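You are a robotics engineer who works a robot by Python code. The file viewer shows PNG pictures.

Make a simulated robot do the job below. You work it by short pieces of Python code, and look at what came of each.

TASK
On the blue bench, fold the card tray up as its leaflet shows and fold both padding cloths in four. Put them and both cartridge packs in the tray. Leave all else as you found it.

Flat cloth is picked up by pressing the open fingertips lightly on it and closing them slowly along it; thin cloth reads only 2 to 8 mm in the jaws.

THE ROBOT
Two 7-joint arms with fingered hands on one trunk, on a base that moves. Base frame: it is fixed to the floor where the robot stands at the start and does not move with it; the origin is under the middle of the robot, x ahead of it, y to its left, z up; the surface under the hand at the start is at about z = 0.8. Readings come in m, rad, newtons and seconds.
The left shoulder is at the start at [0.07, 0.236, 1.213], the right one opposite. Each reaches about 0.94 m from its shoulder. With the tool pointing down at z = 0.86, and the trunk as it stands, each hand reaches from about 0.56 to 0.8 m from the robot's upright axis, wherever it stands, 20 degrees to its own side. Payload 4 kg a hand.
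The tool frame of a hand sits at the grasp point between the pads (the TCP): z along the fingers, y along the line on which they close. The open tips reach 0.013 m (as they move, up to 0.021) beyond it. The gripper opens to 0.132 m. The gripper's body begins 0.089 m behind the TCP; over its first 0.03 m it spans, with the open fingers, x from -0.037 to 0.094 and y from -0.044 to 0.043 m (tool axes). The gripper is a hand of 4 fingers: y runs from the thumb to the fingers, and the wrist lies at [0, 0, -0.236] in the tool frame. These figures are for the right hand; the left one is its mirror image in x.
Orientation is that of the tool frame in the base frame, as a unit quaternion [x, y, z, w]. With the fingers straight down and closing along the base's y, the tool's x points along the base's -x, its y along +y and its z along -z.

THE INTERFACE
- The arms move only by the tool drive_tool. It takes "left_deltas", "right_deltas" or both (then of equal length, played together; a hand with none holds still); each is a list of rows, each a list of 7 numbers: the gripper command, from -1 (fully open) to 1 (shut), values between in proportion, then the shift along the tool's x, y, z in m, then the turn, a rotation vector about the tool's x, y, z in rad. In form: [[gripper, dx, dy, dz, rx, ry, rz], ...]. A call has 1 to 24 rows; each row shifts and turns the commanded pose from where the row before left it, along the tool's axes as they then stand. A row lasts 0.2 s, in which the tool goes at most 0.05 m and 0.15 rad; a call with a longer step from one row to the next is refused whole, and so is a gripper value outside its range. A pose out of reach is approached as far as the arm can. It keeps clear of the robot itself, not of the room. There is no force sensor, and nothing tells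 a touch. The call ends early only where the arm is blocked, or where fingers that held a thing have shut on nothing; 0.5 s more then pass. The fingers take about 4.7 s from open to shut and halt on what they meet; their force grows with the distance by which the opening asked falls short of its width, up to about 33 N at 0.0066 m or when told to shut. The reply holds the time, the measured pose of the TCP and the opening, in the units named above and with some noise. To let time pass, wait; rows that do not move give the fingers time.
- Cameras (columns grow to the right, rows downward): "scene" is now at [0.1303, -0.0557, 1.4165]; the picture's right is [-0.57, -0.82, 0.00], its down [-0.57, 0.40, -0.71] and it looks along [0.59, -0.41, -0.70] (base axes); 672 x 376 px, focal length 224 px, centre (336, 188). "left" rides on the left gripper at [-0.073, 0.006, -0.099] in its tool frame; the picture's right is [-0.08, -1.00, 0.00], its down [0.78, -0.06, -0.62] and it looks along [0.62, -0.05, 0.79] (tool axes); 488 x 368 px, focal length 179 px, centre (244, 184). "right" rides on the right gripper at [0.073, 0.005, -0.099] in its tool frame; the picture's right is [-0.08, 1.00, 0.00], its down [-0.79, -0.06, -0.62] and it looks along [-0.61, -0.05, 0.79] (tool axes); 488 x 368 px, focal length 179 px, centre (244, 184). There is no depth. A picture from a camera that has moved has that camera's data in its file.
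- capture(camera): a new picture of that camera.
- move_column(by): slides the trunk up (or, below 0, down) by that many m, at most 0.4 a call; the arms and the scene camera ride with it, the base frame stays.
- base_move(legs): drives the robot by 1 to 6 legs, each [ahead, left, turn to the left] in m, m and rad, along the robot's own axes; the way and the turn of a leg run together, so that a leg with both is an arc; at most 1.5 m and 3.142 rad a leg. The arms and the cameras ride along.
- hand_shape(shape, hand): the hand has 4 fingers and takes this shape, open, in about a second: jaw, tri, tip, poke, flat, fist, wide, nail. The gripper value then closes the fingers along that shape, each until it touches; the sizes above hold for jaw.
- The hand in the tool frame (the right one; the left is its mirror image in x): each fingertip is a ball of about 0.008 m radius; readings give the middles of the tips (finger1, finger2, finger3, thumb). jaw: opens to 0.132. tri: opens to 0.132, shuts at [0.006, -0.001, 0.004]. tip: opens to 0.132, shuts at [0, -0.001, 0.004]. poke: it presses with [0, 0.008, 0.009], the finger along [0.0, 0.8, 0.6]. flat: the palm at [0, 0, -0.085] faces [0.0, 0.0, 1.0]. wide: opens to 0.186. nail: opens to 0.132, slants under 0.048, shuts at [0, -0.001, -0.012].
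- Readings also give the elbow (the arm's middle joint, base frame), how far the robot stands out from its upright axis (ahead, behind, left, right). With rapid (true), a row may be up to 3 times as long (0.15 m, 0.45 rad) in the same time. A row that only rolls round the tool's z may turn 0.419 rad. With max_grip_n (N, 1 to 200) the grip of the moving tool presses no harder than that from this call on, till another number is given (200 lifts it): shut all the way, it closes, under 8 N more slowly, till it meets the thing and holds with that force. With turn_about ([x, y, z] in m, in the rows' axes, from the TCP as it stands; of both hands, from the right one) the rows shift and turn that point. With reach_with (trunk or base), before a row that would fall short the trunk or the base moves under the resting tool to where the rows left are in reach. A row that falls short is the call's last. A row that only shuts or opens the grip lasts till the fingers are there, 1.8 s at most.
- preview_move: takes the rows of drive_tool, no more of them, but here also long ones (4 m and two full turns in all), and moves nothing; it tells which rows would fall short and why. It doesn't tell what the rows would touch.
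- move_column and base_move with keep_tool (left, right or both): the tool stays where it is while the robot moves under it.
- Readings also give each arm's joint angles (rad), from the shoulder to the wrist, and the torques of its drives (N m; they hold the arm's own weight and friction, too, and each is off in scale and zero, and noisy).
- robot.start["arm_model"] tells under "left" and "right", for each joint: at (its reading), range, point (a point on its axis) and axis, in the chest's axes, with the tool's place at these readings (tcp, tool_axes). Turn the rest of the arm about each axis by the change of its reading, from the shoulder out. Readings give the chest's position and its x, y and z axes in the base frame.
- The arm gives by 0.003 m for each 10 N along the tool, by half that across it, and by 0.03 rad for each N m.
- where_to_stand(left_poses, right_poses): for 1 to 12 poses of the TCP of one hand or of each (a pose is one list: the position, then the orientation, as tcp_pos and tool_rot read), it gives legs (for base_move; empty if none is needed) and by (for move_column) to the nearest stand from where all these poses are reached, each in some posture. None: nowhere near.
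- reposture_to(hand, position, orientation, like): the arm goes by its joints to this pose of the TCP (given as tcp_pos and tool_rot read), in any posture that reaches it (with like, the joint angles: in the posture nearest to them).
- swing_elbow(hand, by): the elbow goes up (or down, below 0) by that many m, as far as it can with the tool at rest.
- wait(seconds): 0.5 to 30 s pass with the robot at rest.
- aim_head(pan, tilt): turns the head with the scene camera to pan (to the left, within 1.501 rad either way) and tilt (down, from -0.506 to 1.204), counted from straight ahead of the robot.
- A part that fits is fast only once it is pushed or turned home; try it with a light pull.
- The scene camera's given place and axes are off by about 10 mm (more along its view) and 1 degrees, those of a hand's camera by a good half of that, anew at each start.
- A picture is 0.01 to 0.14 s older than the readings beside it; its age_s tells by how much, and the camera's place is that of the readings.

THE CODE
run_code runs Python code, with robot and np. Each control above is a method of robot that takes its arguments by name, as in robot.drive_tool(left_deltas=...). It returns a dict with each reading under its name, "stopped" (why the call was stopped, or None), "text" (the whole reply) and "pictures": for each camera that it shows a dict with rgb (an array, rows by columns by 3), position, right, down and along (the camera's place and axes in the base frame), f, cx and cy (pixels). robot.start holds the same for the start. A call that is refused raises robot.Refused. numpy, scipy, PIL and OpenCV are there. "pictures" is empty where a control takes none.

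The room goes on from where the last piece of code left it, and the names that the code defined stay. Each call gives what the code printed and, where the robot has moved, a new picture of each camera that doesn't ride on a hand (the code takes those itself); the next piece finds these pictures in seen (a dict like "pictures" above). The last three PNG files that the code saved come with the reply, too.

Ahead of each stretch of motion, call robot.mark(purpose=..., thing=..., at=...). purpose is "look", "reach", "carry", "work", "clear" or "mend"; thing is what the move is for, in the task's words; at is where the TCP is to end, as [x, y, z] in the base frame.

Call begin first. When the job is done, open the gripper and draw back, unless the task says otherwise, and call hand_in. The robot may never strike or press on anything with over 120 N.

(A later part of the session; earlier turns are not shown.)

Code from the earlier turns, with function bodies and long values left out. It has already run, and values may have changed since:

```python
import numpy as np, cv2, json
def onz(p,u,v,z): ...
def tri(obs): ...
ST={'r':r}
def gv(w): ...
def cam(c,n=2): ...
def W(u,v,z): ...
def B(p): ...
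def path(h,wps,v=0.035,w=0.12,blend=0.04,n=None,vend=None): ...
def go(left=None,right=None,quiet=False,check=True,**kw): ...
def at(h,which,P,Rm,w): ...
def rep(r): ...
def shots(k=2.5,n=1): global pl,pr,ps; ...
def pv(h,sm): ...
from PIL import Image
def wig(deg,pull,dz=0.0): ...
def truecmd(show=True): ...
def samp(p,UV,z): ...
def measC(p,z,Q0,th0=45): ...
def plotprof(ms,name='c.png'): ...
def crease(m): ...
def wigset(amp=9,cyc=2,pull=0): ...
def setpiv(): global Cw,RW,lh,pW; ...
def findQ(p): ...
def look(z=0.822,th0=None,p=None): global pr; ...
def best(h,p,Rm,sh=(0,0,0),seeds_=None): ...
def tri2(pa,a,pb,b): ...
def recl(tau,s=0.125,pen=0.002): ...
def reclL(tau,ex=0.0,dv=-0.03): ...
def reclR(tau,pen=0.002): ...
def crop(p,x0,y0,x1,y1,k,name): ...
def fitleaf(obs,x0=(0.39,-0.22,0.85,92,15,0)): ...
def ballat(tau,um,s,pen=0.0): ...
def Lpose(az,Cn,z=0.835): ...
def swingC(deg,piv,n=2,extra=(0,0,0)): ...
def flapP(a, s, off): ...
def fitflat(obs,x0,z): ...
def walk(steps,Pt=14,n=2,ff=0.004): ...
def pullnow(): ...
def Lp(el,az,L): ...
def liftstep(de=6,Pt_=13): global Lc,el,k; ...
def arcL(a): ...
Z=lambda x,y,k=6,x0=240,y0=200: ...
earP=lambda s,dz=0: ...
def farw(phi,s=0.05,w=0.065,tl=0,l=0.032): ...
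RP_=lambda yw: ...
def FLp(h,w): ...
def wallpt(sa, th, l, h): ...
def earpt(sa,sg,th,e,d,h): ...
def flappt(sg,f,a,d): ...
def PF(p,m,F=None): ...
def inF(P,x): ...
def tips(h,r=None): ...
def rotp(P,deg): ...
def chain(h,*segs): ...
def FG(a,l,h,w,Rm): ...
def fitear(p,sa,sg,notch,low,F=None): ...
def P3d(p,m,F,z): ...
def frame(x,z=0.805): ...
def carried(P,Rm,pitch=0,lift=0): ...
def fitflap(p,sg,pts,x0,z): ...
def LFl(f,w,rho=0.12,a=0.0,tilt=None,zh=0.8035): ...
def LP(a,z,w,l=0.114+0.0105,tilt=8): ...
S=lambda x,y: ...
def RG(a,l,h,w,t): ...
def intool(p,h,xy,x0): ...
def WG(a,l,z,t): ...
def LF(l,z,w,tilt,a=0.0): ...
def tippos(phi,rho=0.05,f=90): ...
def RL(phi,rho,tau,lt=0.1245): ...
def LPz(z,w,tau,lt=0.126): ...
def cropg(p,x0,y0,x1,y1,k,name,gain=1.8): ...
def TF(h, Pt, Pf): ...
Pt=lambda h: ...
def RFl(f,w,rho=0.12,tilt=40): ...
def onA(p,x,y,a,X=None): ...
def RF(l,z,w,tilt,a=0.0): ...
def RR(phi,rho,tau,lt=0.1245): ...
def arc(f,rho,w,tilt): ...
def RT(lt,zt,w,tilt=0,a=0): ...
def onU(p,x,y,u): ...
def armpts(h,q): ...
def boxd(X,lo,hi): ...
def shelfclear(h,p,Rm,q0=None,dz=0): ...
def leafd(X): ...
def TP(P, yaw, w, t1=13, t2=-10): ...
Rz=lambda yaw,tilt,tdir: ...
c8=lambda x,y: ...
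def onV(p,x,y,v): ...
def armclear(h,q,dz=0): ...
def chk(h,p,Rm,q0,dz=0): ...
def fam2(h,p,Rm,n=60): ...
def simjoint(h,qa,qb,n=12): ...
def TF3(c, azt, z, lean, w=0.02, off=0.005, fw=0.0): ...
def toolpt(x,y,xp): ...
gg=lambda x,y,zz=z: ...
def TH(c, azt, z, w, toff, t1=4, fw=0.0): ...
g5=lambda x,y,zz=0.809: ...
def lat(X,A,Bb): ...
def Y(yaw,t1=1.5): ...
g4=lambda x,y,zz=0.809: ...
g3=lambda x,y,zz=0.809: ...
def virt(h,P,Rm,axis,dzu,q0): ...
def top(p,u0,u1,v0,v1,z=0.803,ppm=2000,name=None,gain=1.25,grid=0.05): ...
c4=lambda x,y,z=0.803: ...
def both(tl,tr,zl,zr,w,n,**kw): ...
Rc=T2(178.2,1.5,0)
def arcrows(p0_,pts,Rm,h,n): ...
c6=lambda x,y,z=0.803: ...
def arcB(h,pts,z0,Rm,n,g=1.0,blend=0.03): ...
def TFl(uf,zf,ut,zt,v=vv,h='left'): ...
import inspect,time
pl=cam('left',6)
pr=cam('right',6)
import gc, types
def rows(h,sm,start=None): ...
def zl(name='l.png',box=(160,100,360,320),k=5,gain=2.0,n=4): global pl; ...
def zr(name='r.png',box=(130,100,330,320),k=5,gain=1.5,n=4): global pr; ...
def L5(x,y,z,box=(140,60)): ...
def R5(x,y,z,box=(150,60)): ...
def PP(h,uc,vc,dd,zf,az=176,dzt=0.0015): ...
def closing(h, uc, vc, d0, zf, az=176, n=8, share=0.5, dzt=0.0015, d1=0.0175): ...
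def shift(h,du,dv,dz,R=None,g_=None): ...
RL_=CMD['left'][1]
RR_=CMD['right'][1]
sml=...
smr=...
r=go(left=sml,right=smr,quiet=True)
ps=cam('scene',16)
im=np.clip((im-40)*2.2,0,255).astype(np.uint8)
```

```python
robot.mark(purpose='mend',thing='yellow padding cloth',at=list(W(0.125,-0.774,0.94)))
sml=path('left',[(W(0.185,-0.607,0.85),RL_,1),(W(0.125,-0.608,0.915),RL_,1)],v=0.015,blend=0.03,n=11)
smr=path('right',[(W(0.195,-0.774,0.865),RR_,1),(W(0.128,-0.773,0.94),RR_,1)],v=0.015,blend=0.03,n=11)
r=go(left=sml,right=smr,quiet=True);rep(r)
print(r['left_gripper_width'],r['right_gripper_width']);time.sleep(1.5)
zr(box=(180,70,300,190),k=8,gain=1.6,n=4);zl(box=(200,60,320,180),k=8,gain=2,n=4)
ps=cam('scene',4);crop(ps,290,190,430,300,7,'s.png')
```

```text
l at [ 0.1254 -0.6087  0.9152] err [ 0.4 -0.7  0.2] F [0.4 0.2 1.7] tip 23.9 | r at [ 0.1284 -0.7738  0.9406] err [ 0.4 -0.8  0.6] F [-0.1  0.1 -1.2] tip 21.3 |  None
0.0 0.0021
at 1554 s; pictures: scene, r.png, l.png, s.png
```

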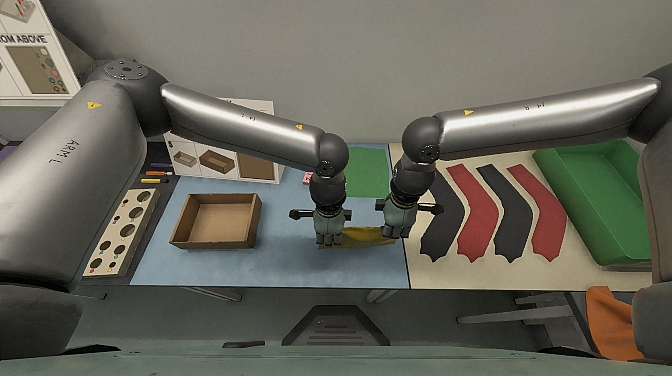

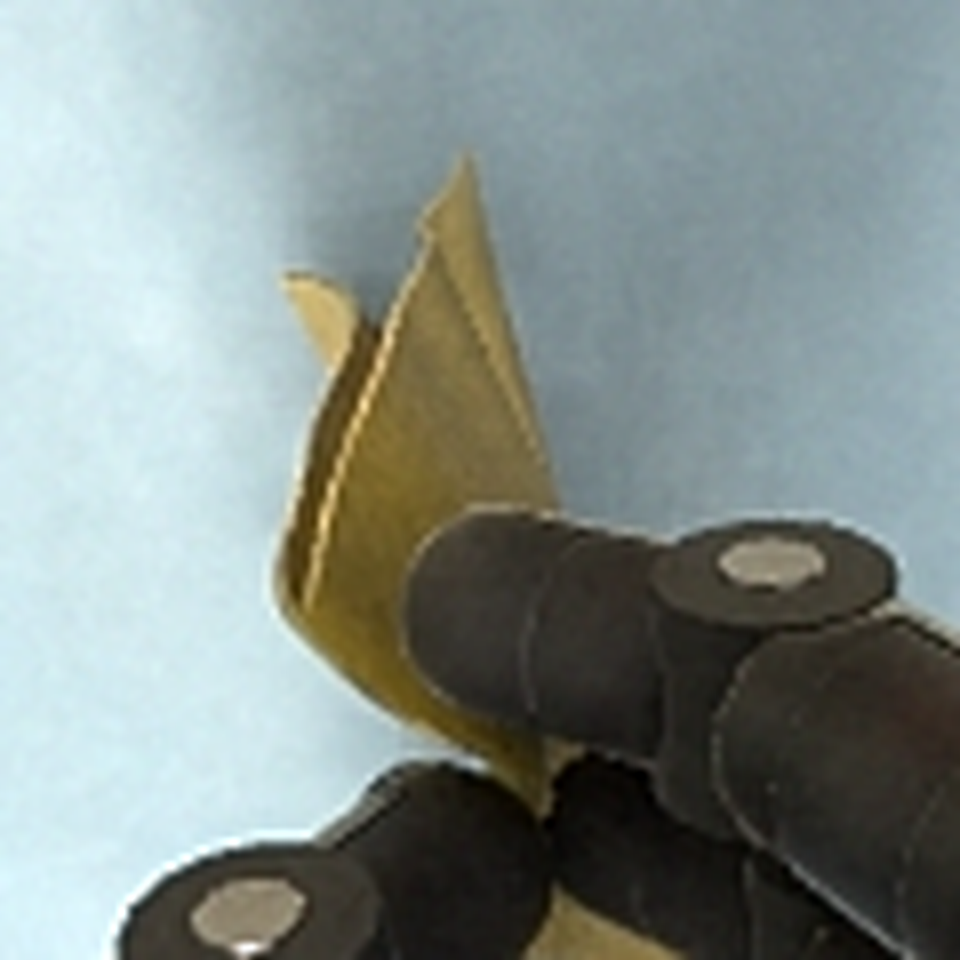

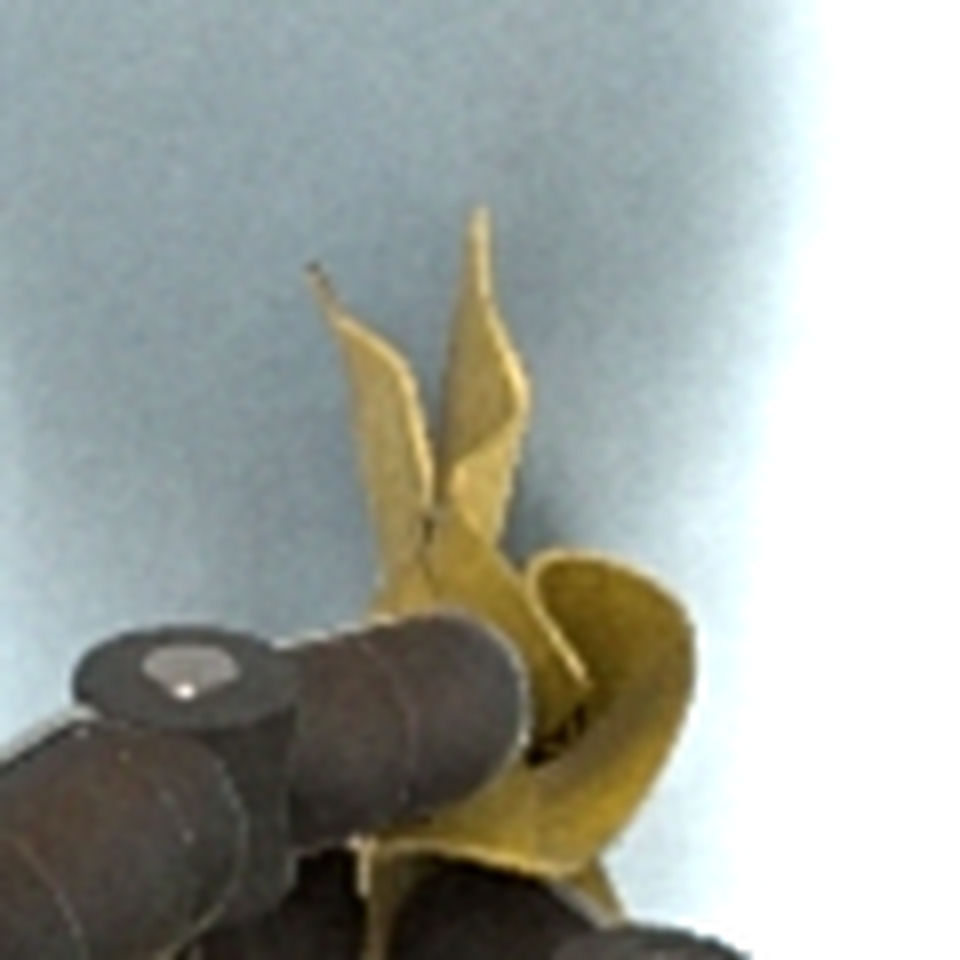

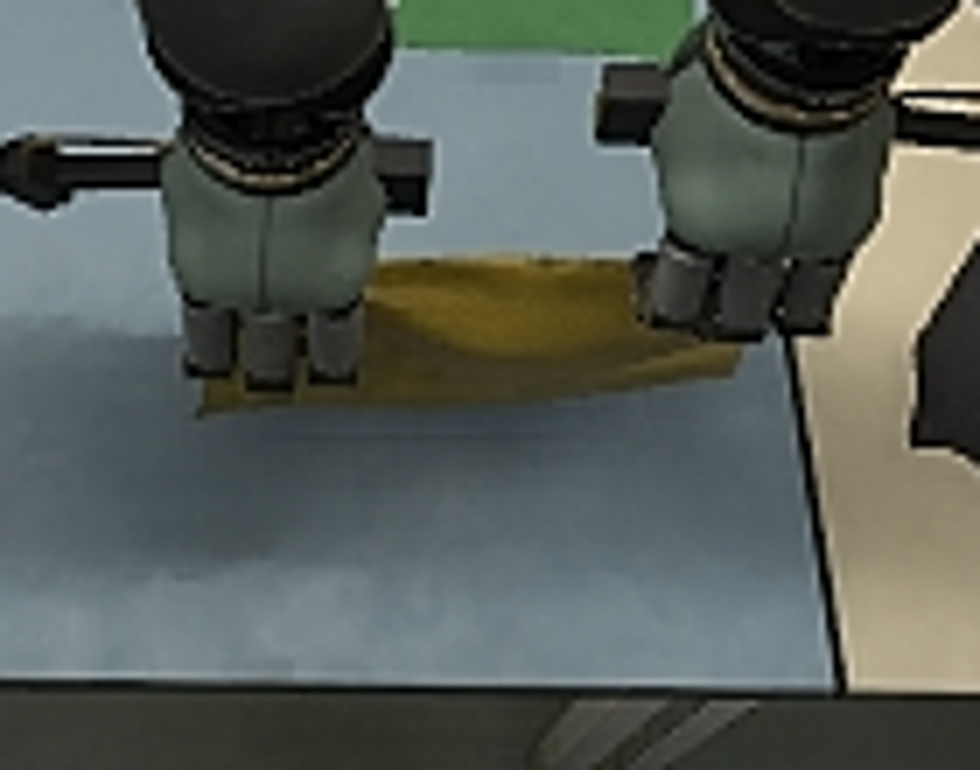

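```python
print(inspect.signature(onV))
for nm,(x,y) in dict(far=(282,275),near=(468,152),fold=(285,590)).items():
    print(nm,[np.round(B(onz(pr,180+x/8,70+y/8,z)),3) for z in (0.802,0.815,0.83,0.93)])
for nm,(x,y) in dict(near=(312,265),far=(480,208)).items():
    print('L',nm,[np.round(B(onz(pl,200+x/8,60+y/8,z)),3) for z in (0.805,0.82,0.84,0.86)])
X,e=tri([(pr,180+468/8,70+152/8),(ps,290+736/7,190+375/7)]);print('near R corner',B(X),e)
X,e=tri([(pl,200+312/8,60+265/8),(ps,290+198/7,190+416/7)]);print('near L corner',B(X),e)
print([np.round(B(onz(ps,290+x/7,190+y/7,z)),3) for x,y in ((736,375),(198,416)) for z in (0.805,0.83)])
```

```text
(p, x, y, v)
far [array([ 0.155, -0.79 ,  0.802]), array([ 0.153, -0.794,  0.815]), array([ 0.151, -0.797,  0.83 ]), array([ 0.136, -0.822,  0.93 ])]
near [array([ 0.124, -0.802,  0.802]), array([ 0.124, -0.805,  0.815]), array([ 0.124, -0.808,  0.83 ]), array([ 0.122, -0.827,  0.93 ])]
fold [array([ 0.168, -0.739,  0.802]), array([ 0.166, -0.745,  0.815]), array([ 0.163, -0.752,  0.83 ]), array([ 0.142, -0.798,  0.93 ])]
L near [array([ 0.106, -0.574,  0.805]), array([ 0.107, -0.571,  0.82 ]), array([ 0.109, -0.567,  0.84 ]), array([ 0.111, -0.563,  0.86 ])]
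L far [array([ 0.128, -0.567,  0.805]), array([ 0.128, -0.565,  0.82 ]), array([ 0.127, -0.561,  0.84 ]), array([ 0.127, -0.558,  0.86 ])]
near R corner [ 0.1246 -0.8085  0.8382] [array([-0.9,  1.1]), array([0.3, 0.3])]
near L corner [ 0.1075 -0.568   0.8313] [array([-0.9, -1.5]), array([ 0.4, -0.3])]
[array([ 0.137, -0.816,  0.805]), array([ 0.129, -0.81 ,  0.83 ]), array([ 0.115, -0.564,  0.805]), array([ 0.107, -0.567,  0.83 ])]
at 1554 s; pictures: none, as the robot has not moved
```

```python
robot.mark(purpose='carry',thing='yellow padding cloth',at=list(W(0.272,-0.77,0.817)))
prof=[(0.105,0.925),(0.115,0.917),(0.205,0.899),(0.24,0.875),(0.262,0.84),(0.272,0.817)]
offL=[(0,-0.023),(0,-0.023),(-0.003,-0.022),(-0.008,-0.018),(-0.013,-0.006),(-0.015,0.002)]
smr=path('right',[(W(u,-0.771,z),RR_,1) for u,z in prof[:4]],v=0.014,blend=0.015,n=15)
sml=path('left',[(W(u+a,-0.605,z+b),RL_,1) for (u,z),(a,b) in zip(prof[:4],offL)],v=0.014,blend=0.015,n=15)
r=go(left=sml,right=smr,quiet=True);rep(r)
time.sleep(0.5)
zr(box=(190,60,390,200),k=6,gain=1.6,n=4);zl(box=(120,60,320,200),k=6,gain=2,n=4)
ps=cam('scene',4);crop(ps,290,170,430,280,7,'s.png')
```

```text
l at [ 0.2322 -0.6065  0.8567] err [ 0.2 -1.5 -0.3] F [-0.4 -0.2 -1.4] tip 23.9 | r at [ 0.2406 -0.7713  0.8752] err [ 0.6 -0.3  0.2] F [-1.   0.8 -5. ] tip 21.3 |  None
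at 1558 s; pictures: scene, r.png, l.png, s.png
```

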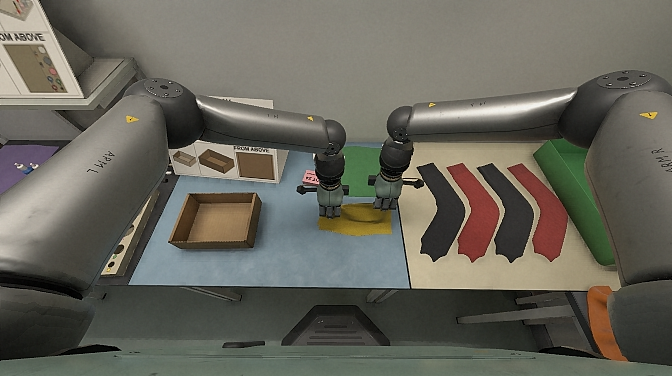

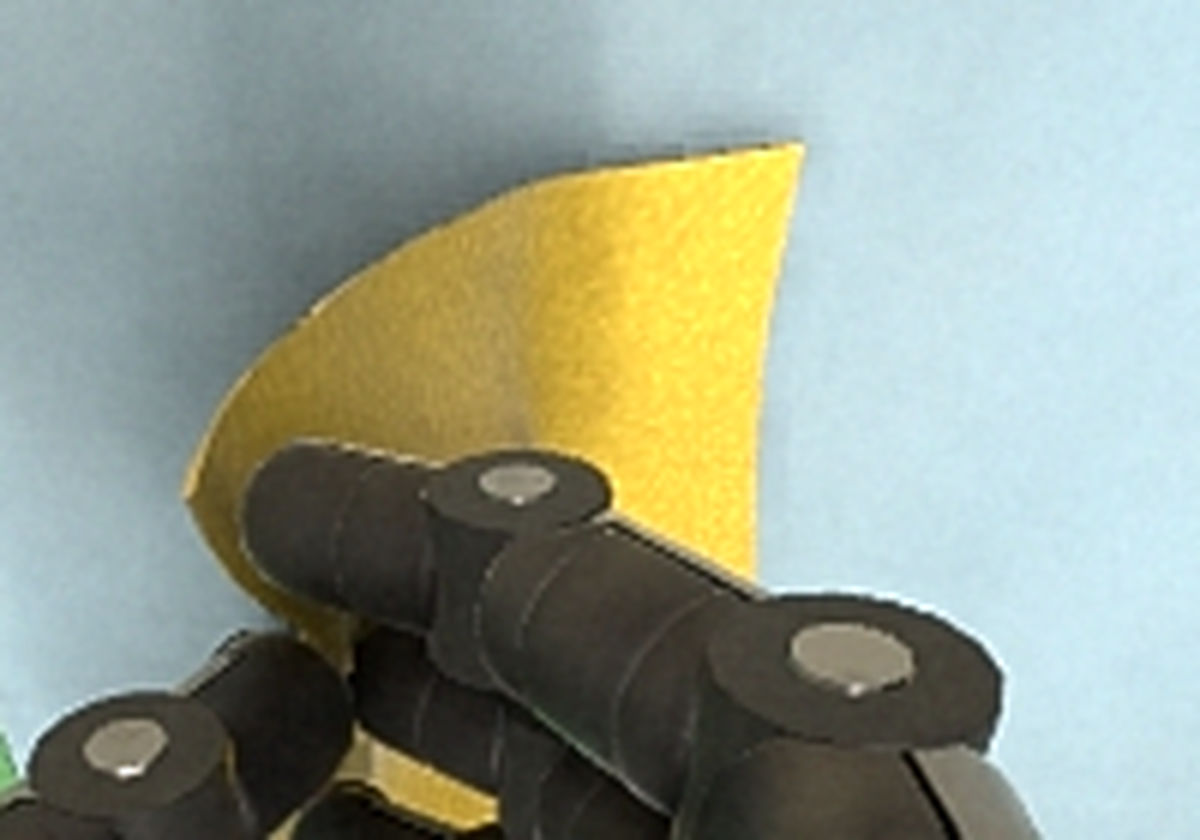

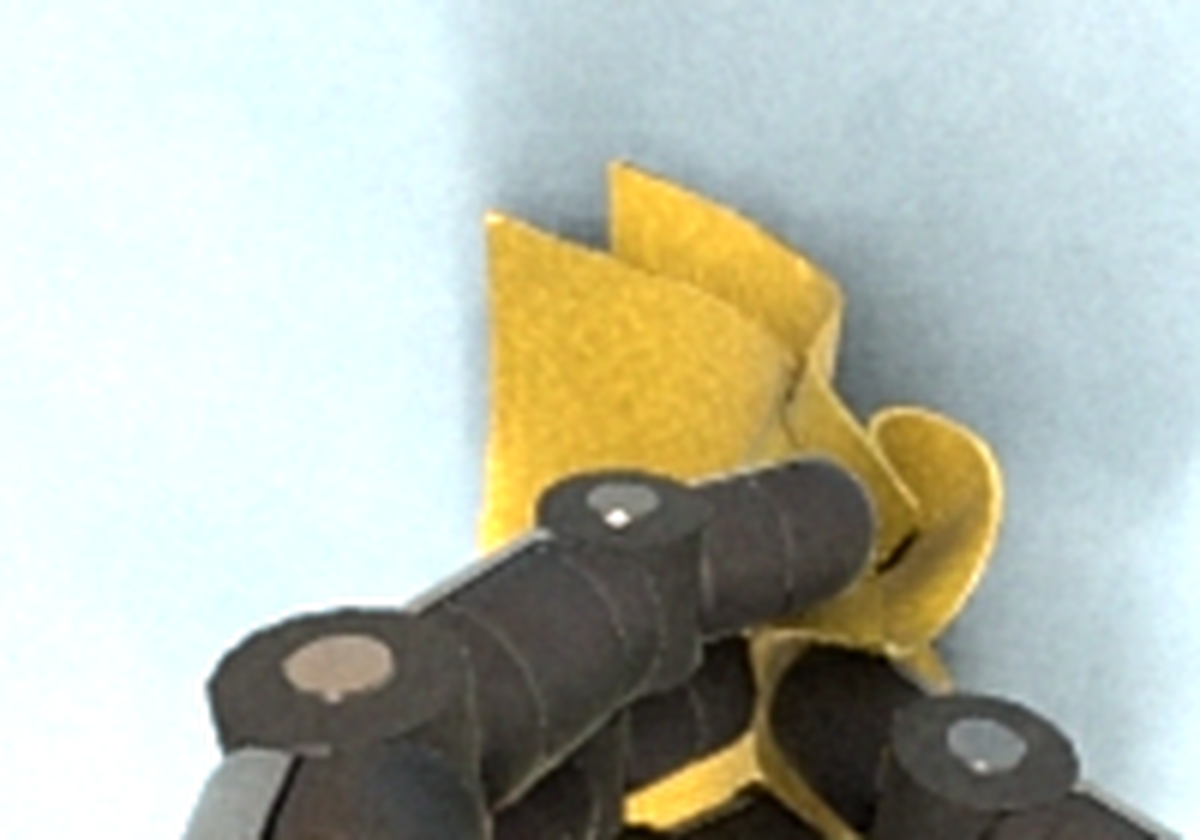

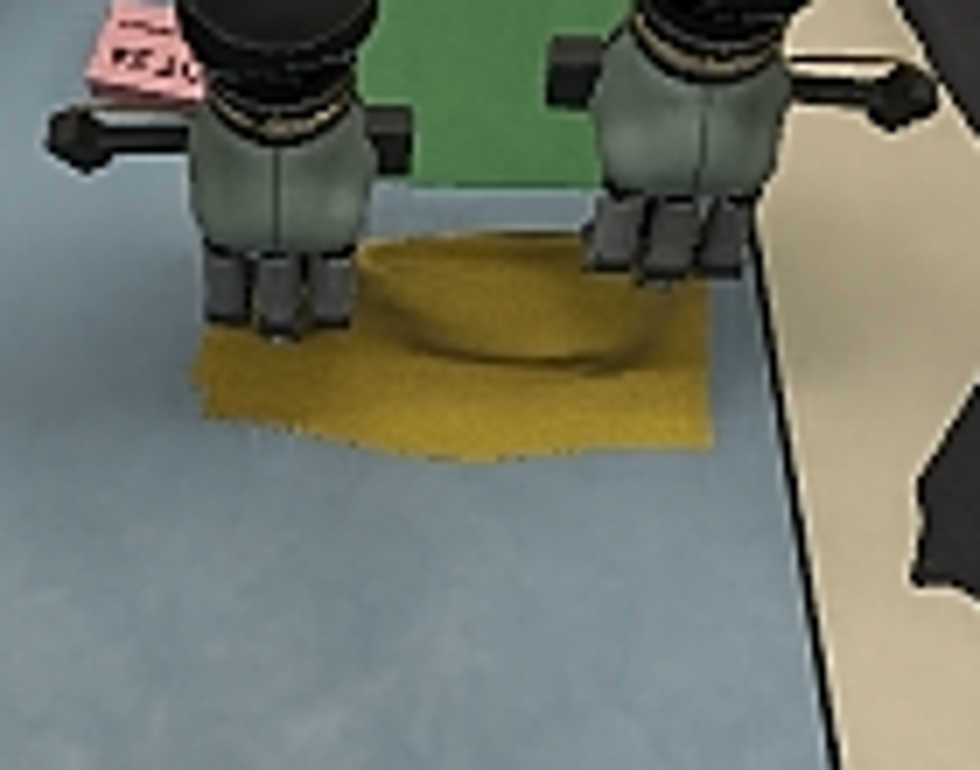

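```python
smr=path('right',[(W(u,-0.773,z),RR_,1) for u,z in prof[4:]],v=0.014,blend=0.015,n=6)
sml=path('left',[(W(u+a,-0.604,z+b),RL_,1) for (u,z),(a,b) in zip(prof[4:],offL[4:])],v=0.014,blend=0.015,n=6)
r=go(left=sml,right=smr,quiet=True);rep(r)
time.sleep(0.5)
zr(box=(210,80,420,200),k=6,gain=1.6,n=4);zl(box=(190,210,300,305),k=10,gain=1.5,n=6)
ps=cam('scene',8);crop(ps,290,170,430,280,7,'s.png')
```

```text
l at [ 0.2574 -0.6057  0.819 ] err [ 0.4 -1.7  0. ] F [-1.  -0.3 -1.1] tip 23.9 | r at [ 0.2728 -0.7734  0.8168] err [ 0.8 -0.4 -0.2] F [-1.3  1.6 -5.8] tip 21.3 |  None
at 1559 s; pictures: scene, r.png, l.png, s.png
```

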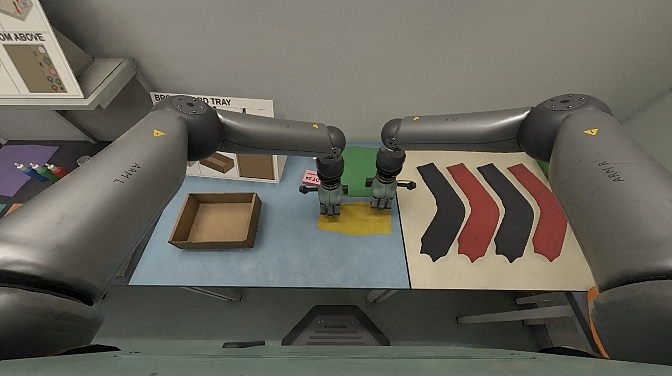

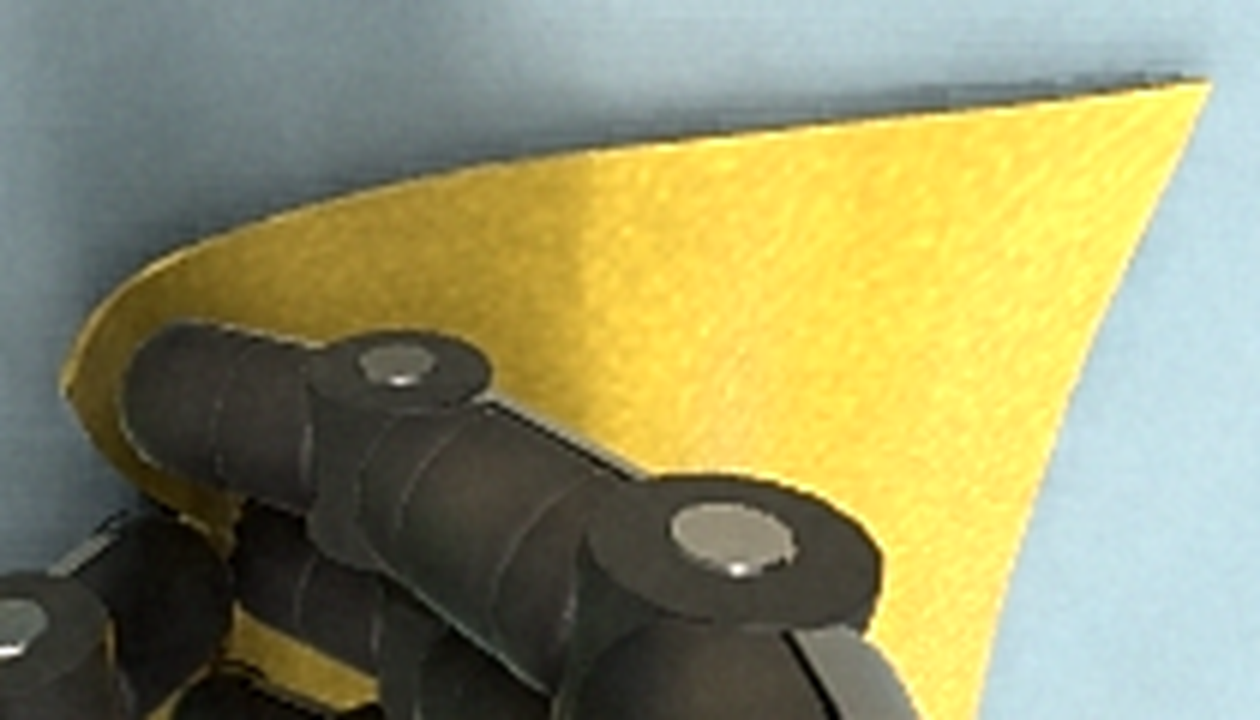

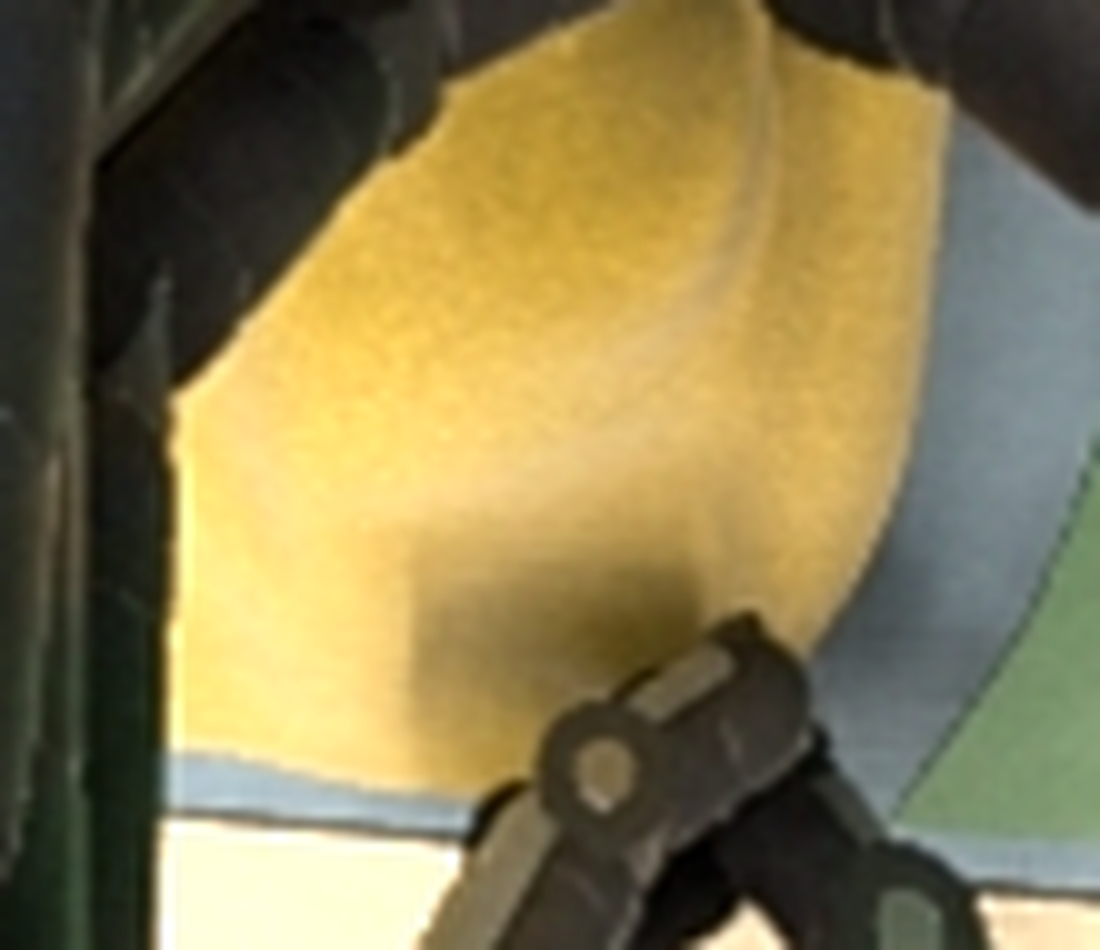

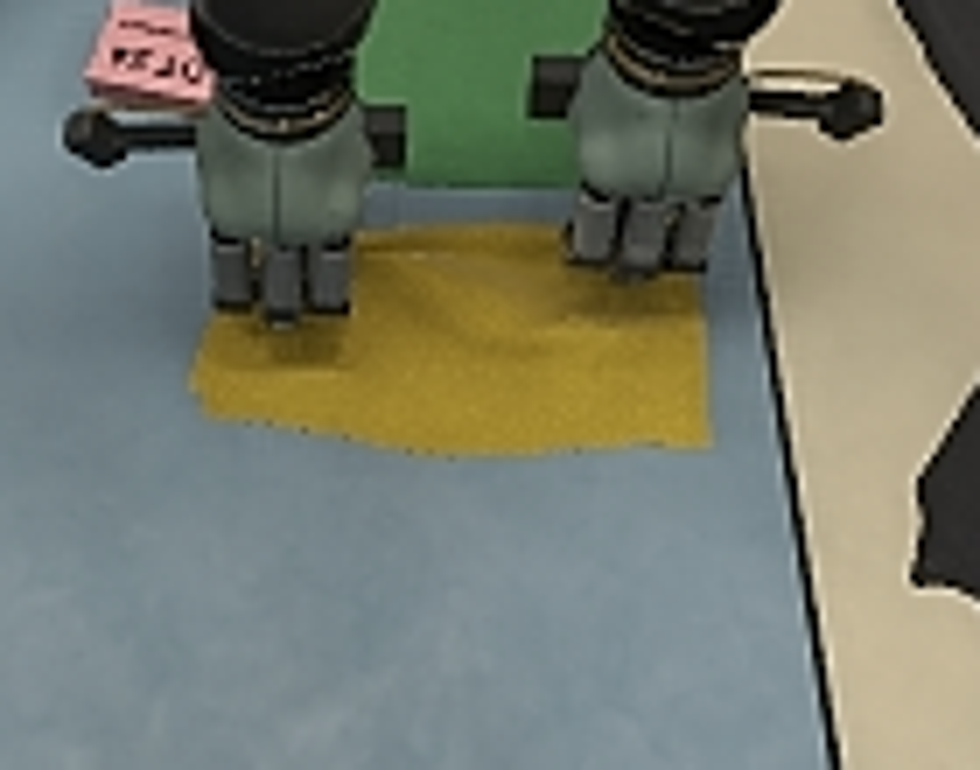

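```python
robot.mark(purpose='clear',thing='yellow padding cloth',at=list(W(0.25,-0.604,0.86)))
sml=[TF('left',W(0.266+0.004*f_,-0.604,0.8100),W(0.2485-0.034*f_,-0.603,0.8116)) for f_ in np.linspace(0.0,1,9)]
sml[0]=(sml[0][0],RL_,1.0)
sml=[(at('left','thumb',W(0.266+0.004*f_,-0.604,0.8104),RL_,0.038*f_)) for f_ in np.linspace(0.0,1,9)]
smr=[at('right','f2',W(0.263-0.004*f_,-0.773,0.8115),RR_,0.03*f_) for f_ in np.linspace(0.0,1,9)]
print(np.round(rows('left',sml),4)[:3],np.round(rows('right',smr),4)[:3])
r=go(left=sml+sml[-1:],right=smr+smr[-1:],quiet=True);rep(r)
zl('l0.png',box=(150,90,350,290),gain=1.7,n=2)
sml=path('left',[shift('left',0,0,0.02),shift('left',-0.01,0,0.05)],v=0.02,n=4)
smr=path('right',[shift('right',0,0,0.02),shift('right',-0.02,-0.01,0.055)],v=0.02,n=4)
r=go(left=sml,right=smr,quiet=True);rep(r)
time.sleep(0.7)
zl(box=(130,60,350,290),gain=1.5);zr(box=(150,60,380,290),gain=1.3)
```

```text
[[ 1.     -0.0003  0.0001  0.0041  0.      0.     -0.    ]
 [ 0.928  -0.      0.0019 -0.      0.      0.      0.    ]
 [ 0.8561 -0.      0.0019 -0.      0.      0.      0.    ]] [[ 1.      0.0006  0.0007  0.001  -0.     -0.      0.    ]
 [ 0.9432  0.     -0.0014  0.      0.      0.      0.    ]
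 [ 0.8864  0.     -0.0014  0.      0.      0.      0.    ]]
l at [ 0.2432 -0.6051  0.8177] err [ 1.4 -2.   1.8] F [ 0.8 -0.1  3. ] tip 7.3 | r at [ 0.2834 -0.7744  0.8156] err [1.2 0.2 0.3] F [-1.   1.1 -7.5] tip 1.3 |  None
l at [ 0.232  -0.6039  0.8663] err [ 0.2 -0.8  0.4] F [-0.3 -0.4 -3.2] tip 2.9 | r at [ 0.2635 -0.7842  0.8702] err [ 1.3  0.4 -0.1] F [-0.5  0.8 -5.6] tip 1.3 |  None
at 1564 s; pictures: scene, l0.png, l.png, r.png
```

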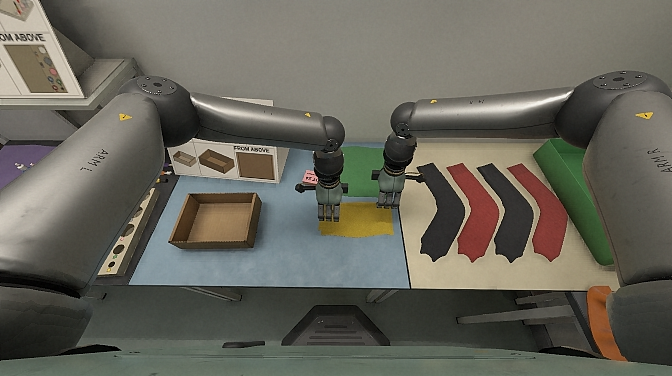

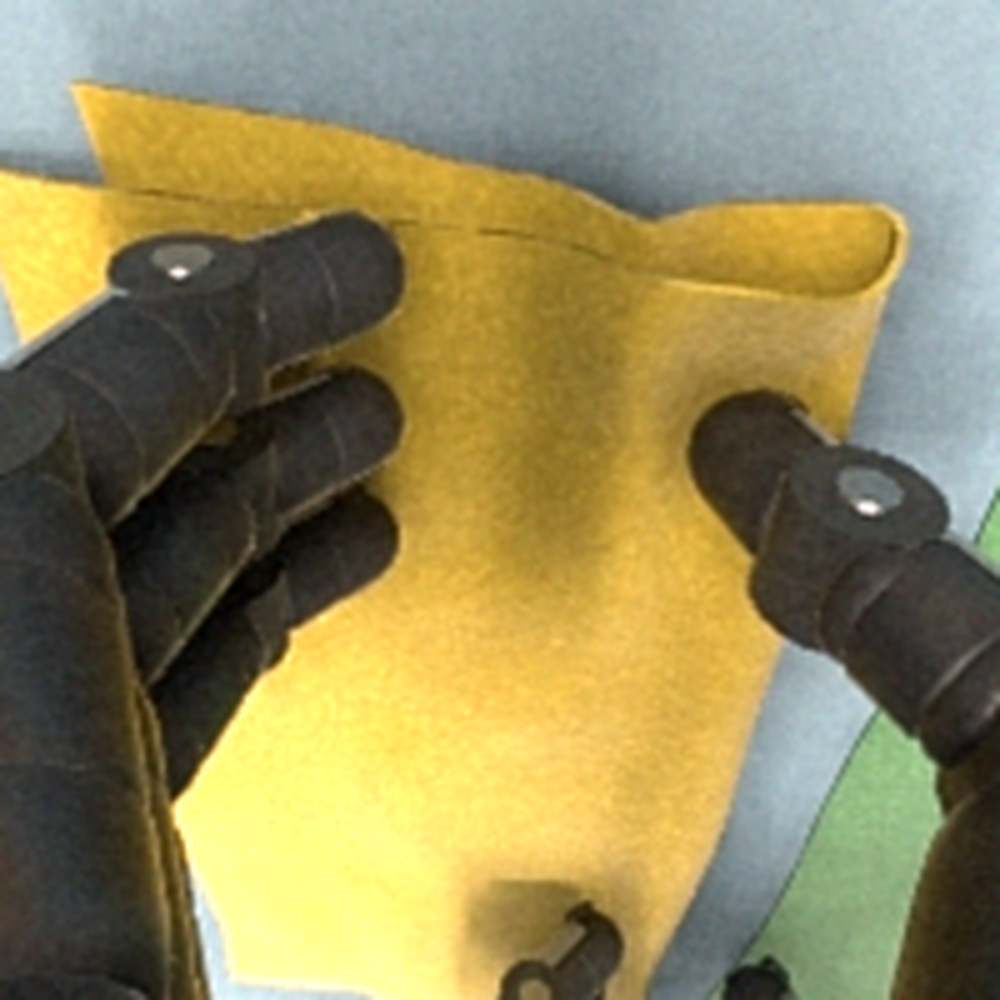

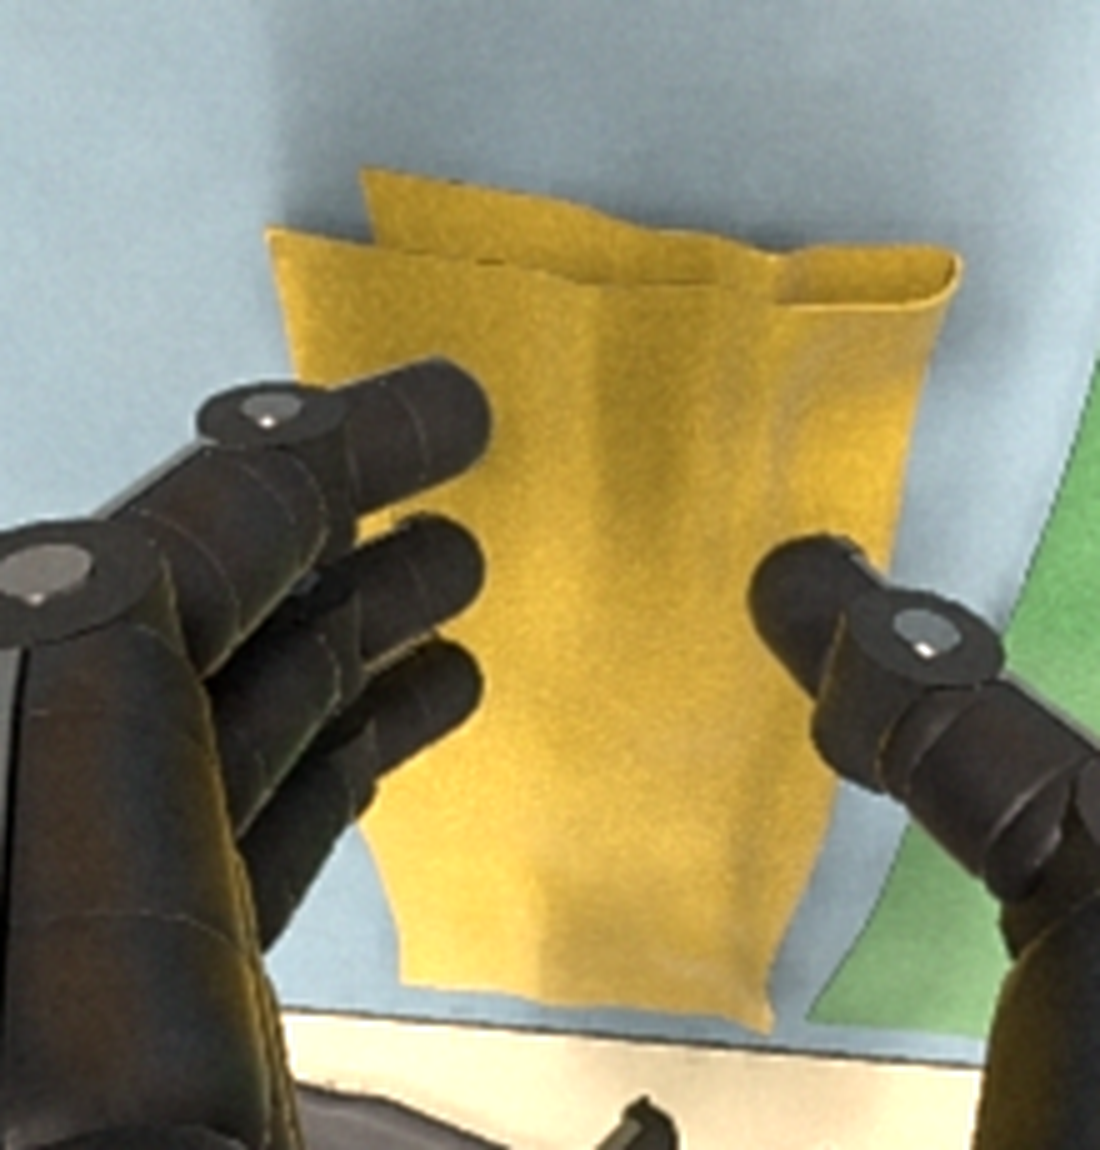

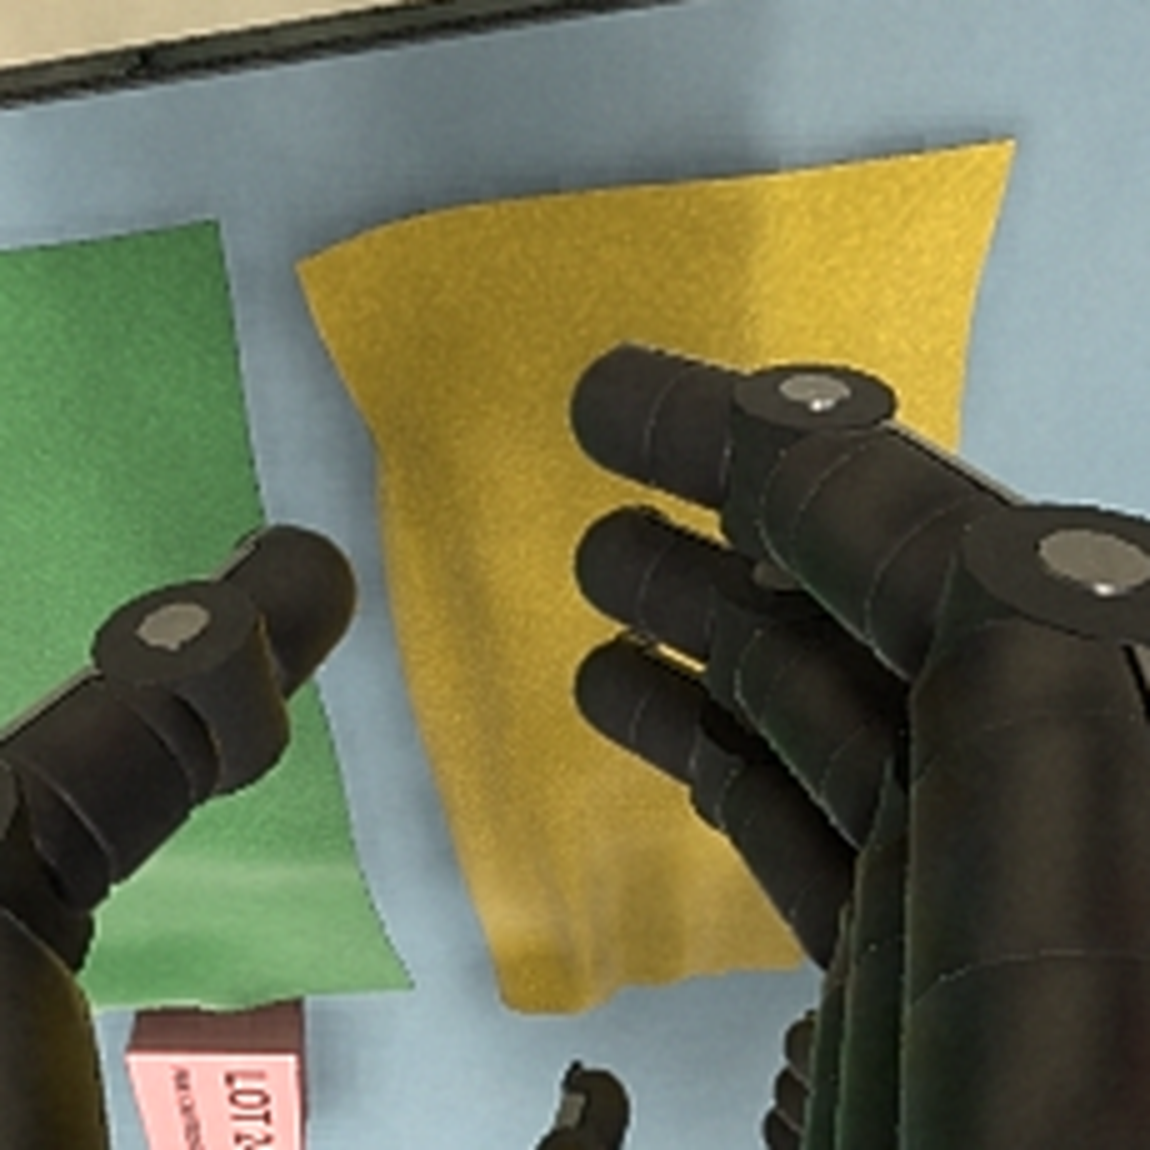

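```python
a_=top(pl,0.12,0.33,-0.85,-0.53,0.807,3500,None,gain=1.5);b_=top(pr,0.12,0.33,-0.85,-0.53,0.803,3500,None,gain=1.3)
Image.fromarray(np.vstack([a_,b_])).save('t.png')
print('L',L5(268,230,.807,(130,60)),L5(362,170,.805,(130,60)),L5(960,265,.81,(130,60)))
print('R',R5(1014,141,.803),R5(297,264,.809))
ps=cam('scene',8);top(ps,0.1,0.6,-0.9,-0.3,0.803,1800,'s.png')
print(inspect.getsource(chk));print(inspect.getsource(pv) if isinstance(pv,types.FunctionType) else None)
print(ST['r']['trunk travel left (down, up)'])
```

```text
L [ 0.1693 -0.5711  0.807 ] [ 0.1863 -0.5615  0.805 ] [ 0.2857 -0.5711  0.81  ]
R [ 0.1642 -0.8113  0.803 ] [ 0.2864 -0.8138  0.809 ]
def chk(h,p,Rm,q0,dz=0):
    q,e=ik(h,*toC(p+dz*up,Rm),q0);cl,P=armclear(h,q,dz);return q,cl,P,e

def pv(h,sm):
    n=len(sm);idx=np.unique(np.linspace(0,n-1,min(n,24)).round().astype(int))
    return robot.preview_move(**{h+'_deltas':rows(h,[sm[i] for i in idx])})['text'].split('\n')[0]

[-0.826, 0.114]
at 1564 s; pictures: t.png, s.png
```

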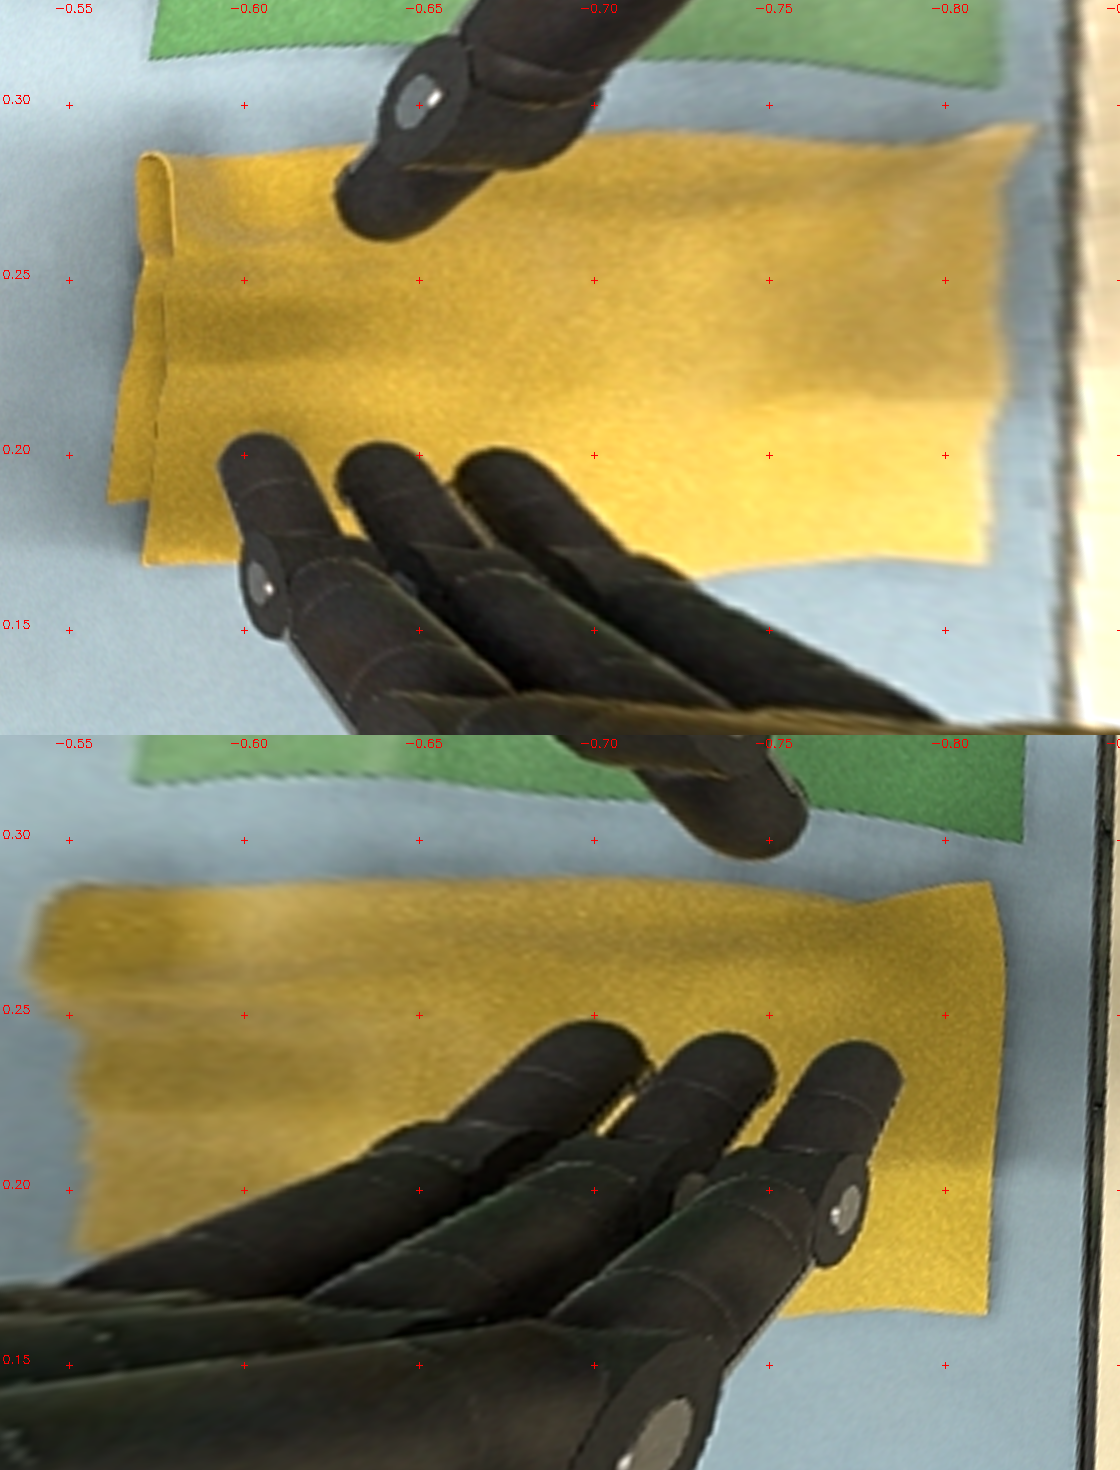

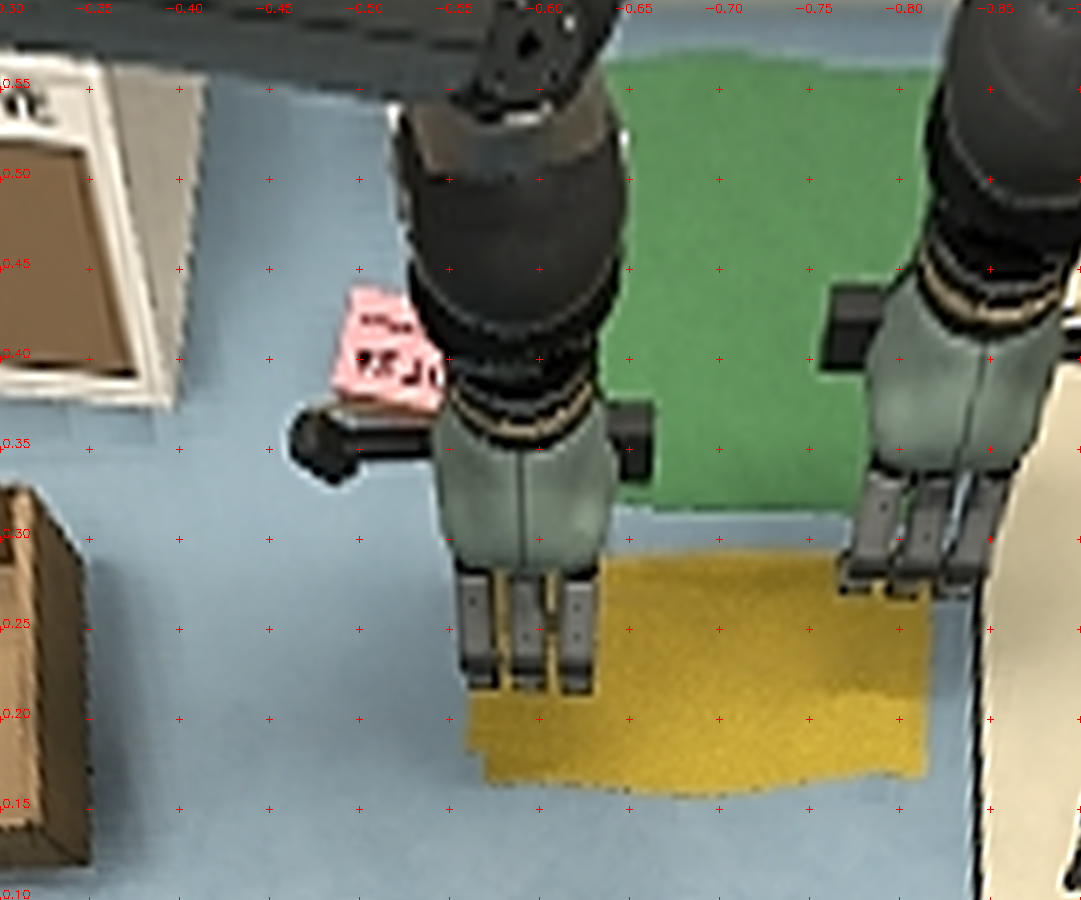

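```python
robot.mark(purpose='reach',thing='yellow padding cloth',at=list(W(0.228,-0.69,0.816)))
cY=(0.229,-0.690)
a=PP('left',*cY,0.062,0.845,270)
sml=path('left',[a,PP('left',*cY,0.062,0.824,270)],v=0.02,w=0.14,blend=0.02)
smr=path('right',[(W(0.30,-0.885,0.90),Rc,gv(0.045))],v=0.025,n=7)
print(pv('left',sml),pv('right',smr),len(sml))
r=go(left=sml,right=smr,quiet=True);rl0=r00=r;rep(r)
zl(box=(100,60,400,330),k=4,gain=1.5)
top(pl,0.12,0.33,-0.85,-0.53,0.807,3500,'t.png',gain=1.5)
print([np.round(B(t),4) for t in tips('left')])
```

```text
every row is in reach every row is in reach 15
l at [ 0.2287 -0.6925  0.8272] err [-0.3 -1.9 -0.6] F [0. 0. 0.] tip 0.0 | r at [ 0.301  -0.8848  0.8993] err [ 1.   0.2 -0.7] F [0. 0. 0.] tip 0.0 |  None
[array([ 0.2058, -0.7211,  0.8218]), array([ 0.2286, -0.722 ,  0.8234]), array([ 0.2515, -0.722 ,  0.822 ]), array([ 0.2287, -0.6612,  0.8219])]
at 1567 s; pictures: scene, l.png, t.png
```

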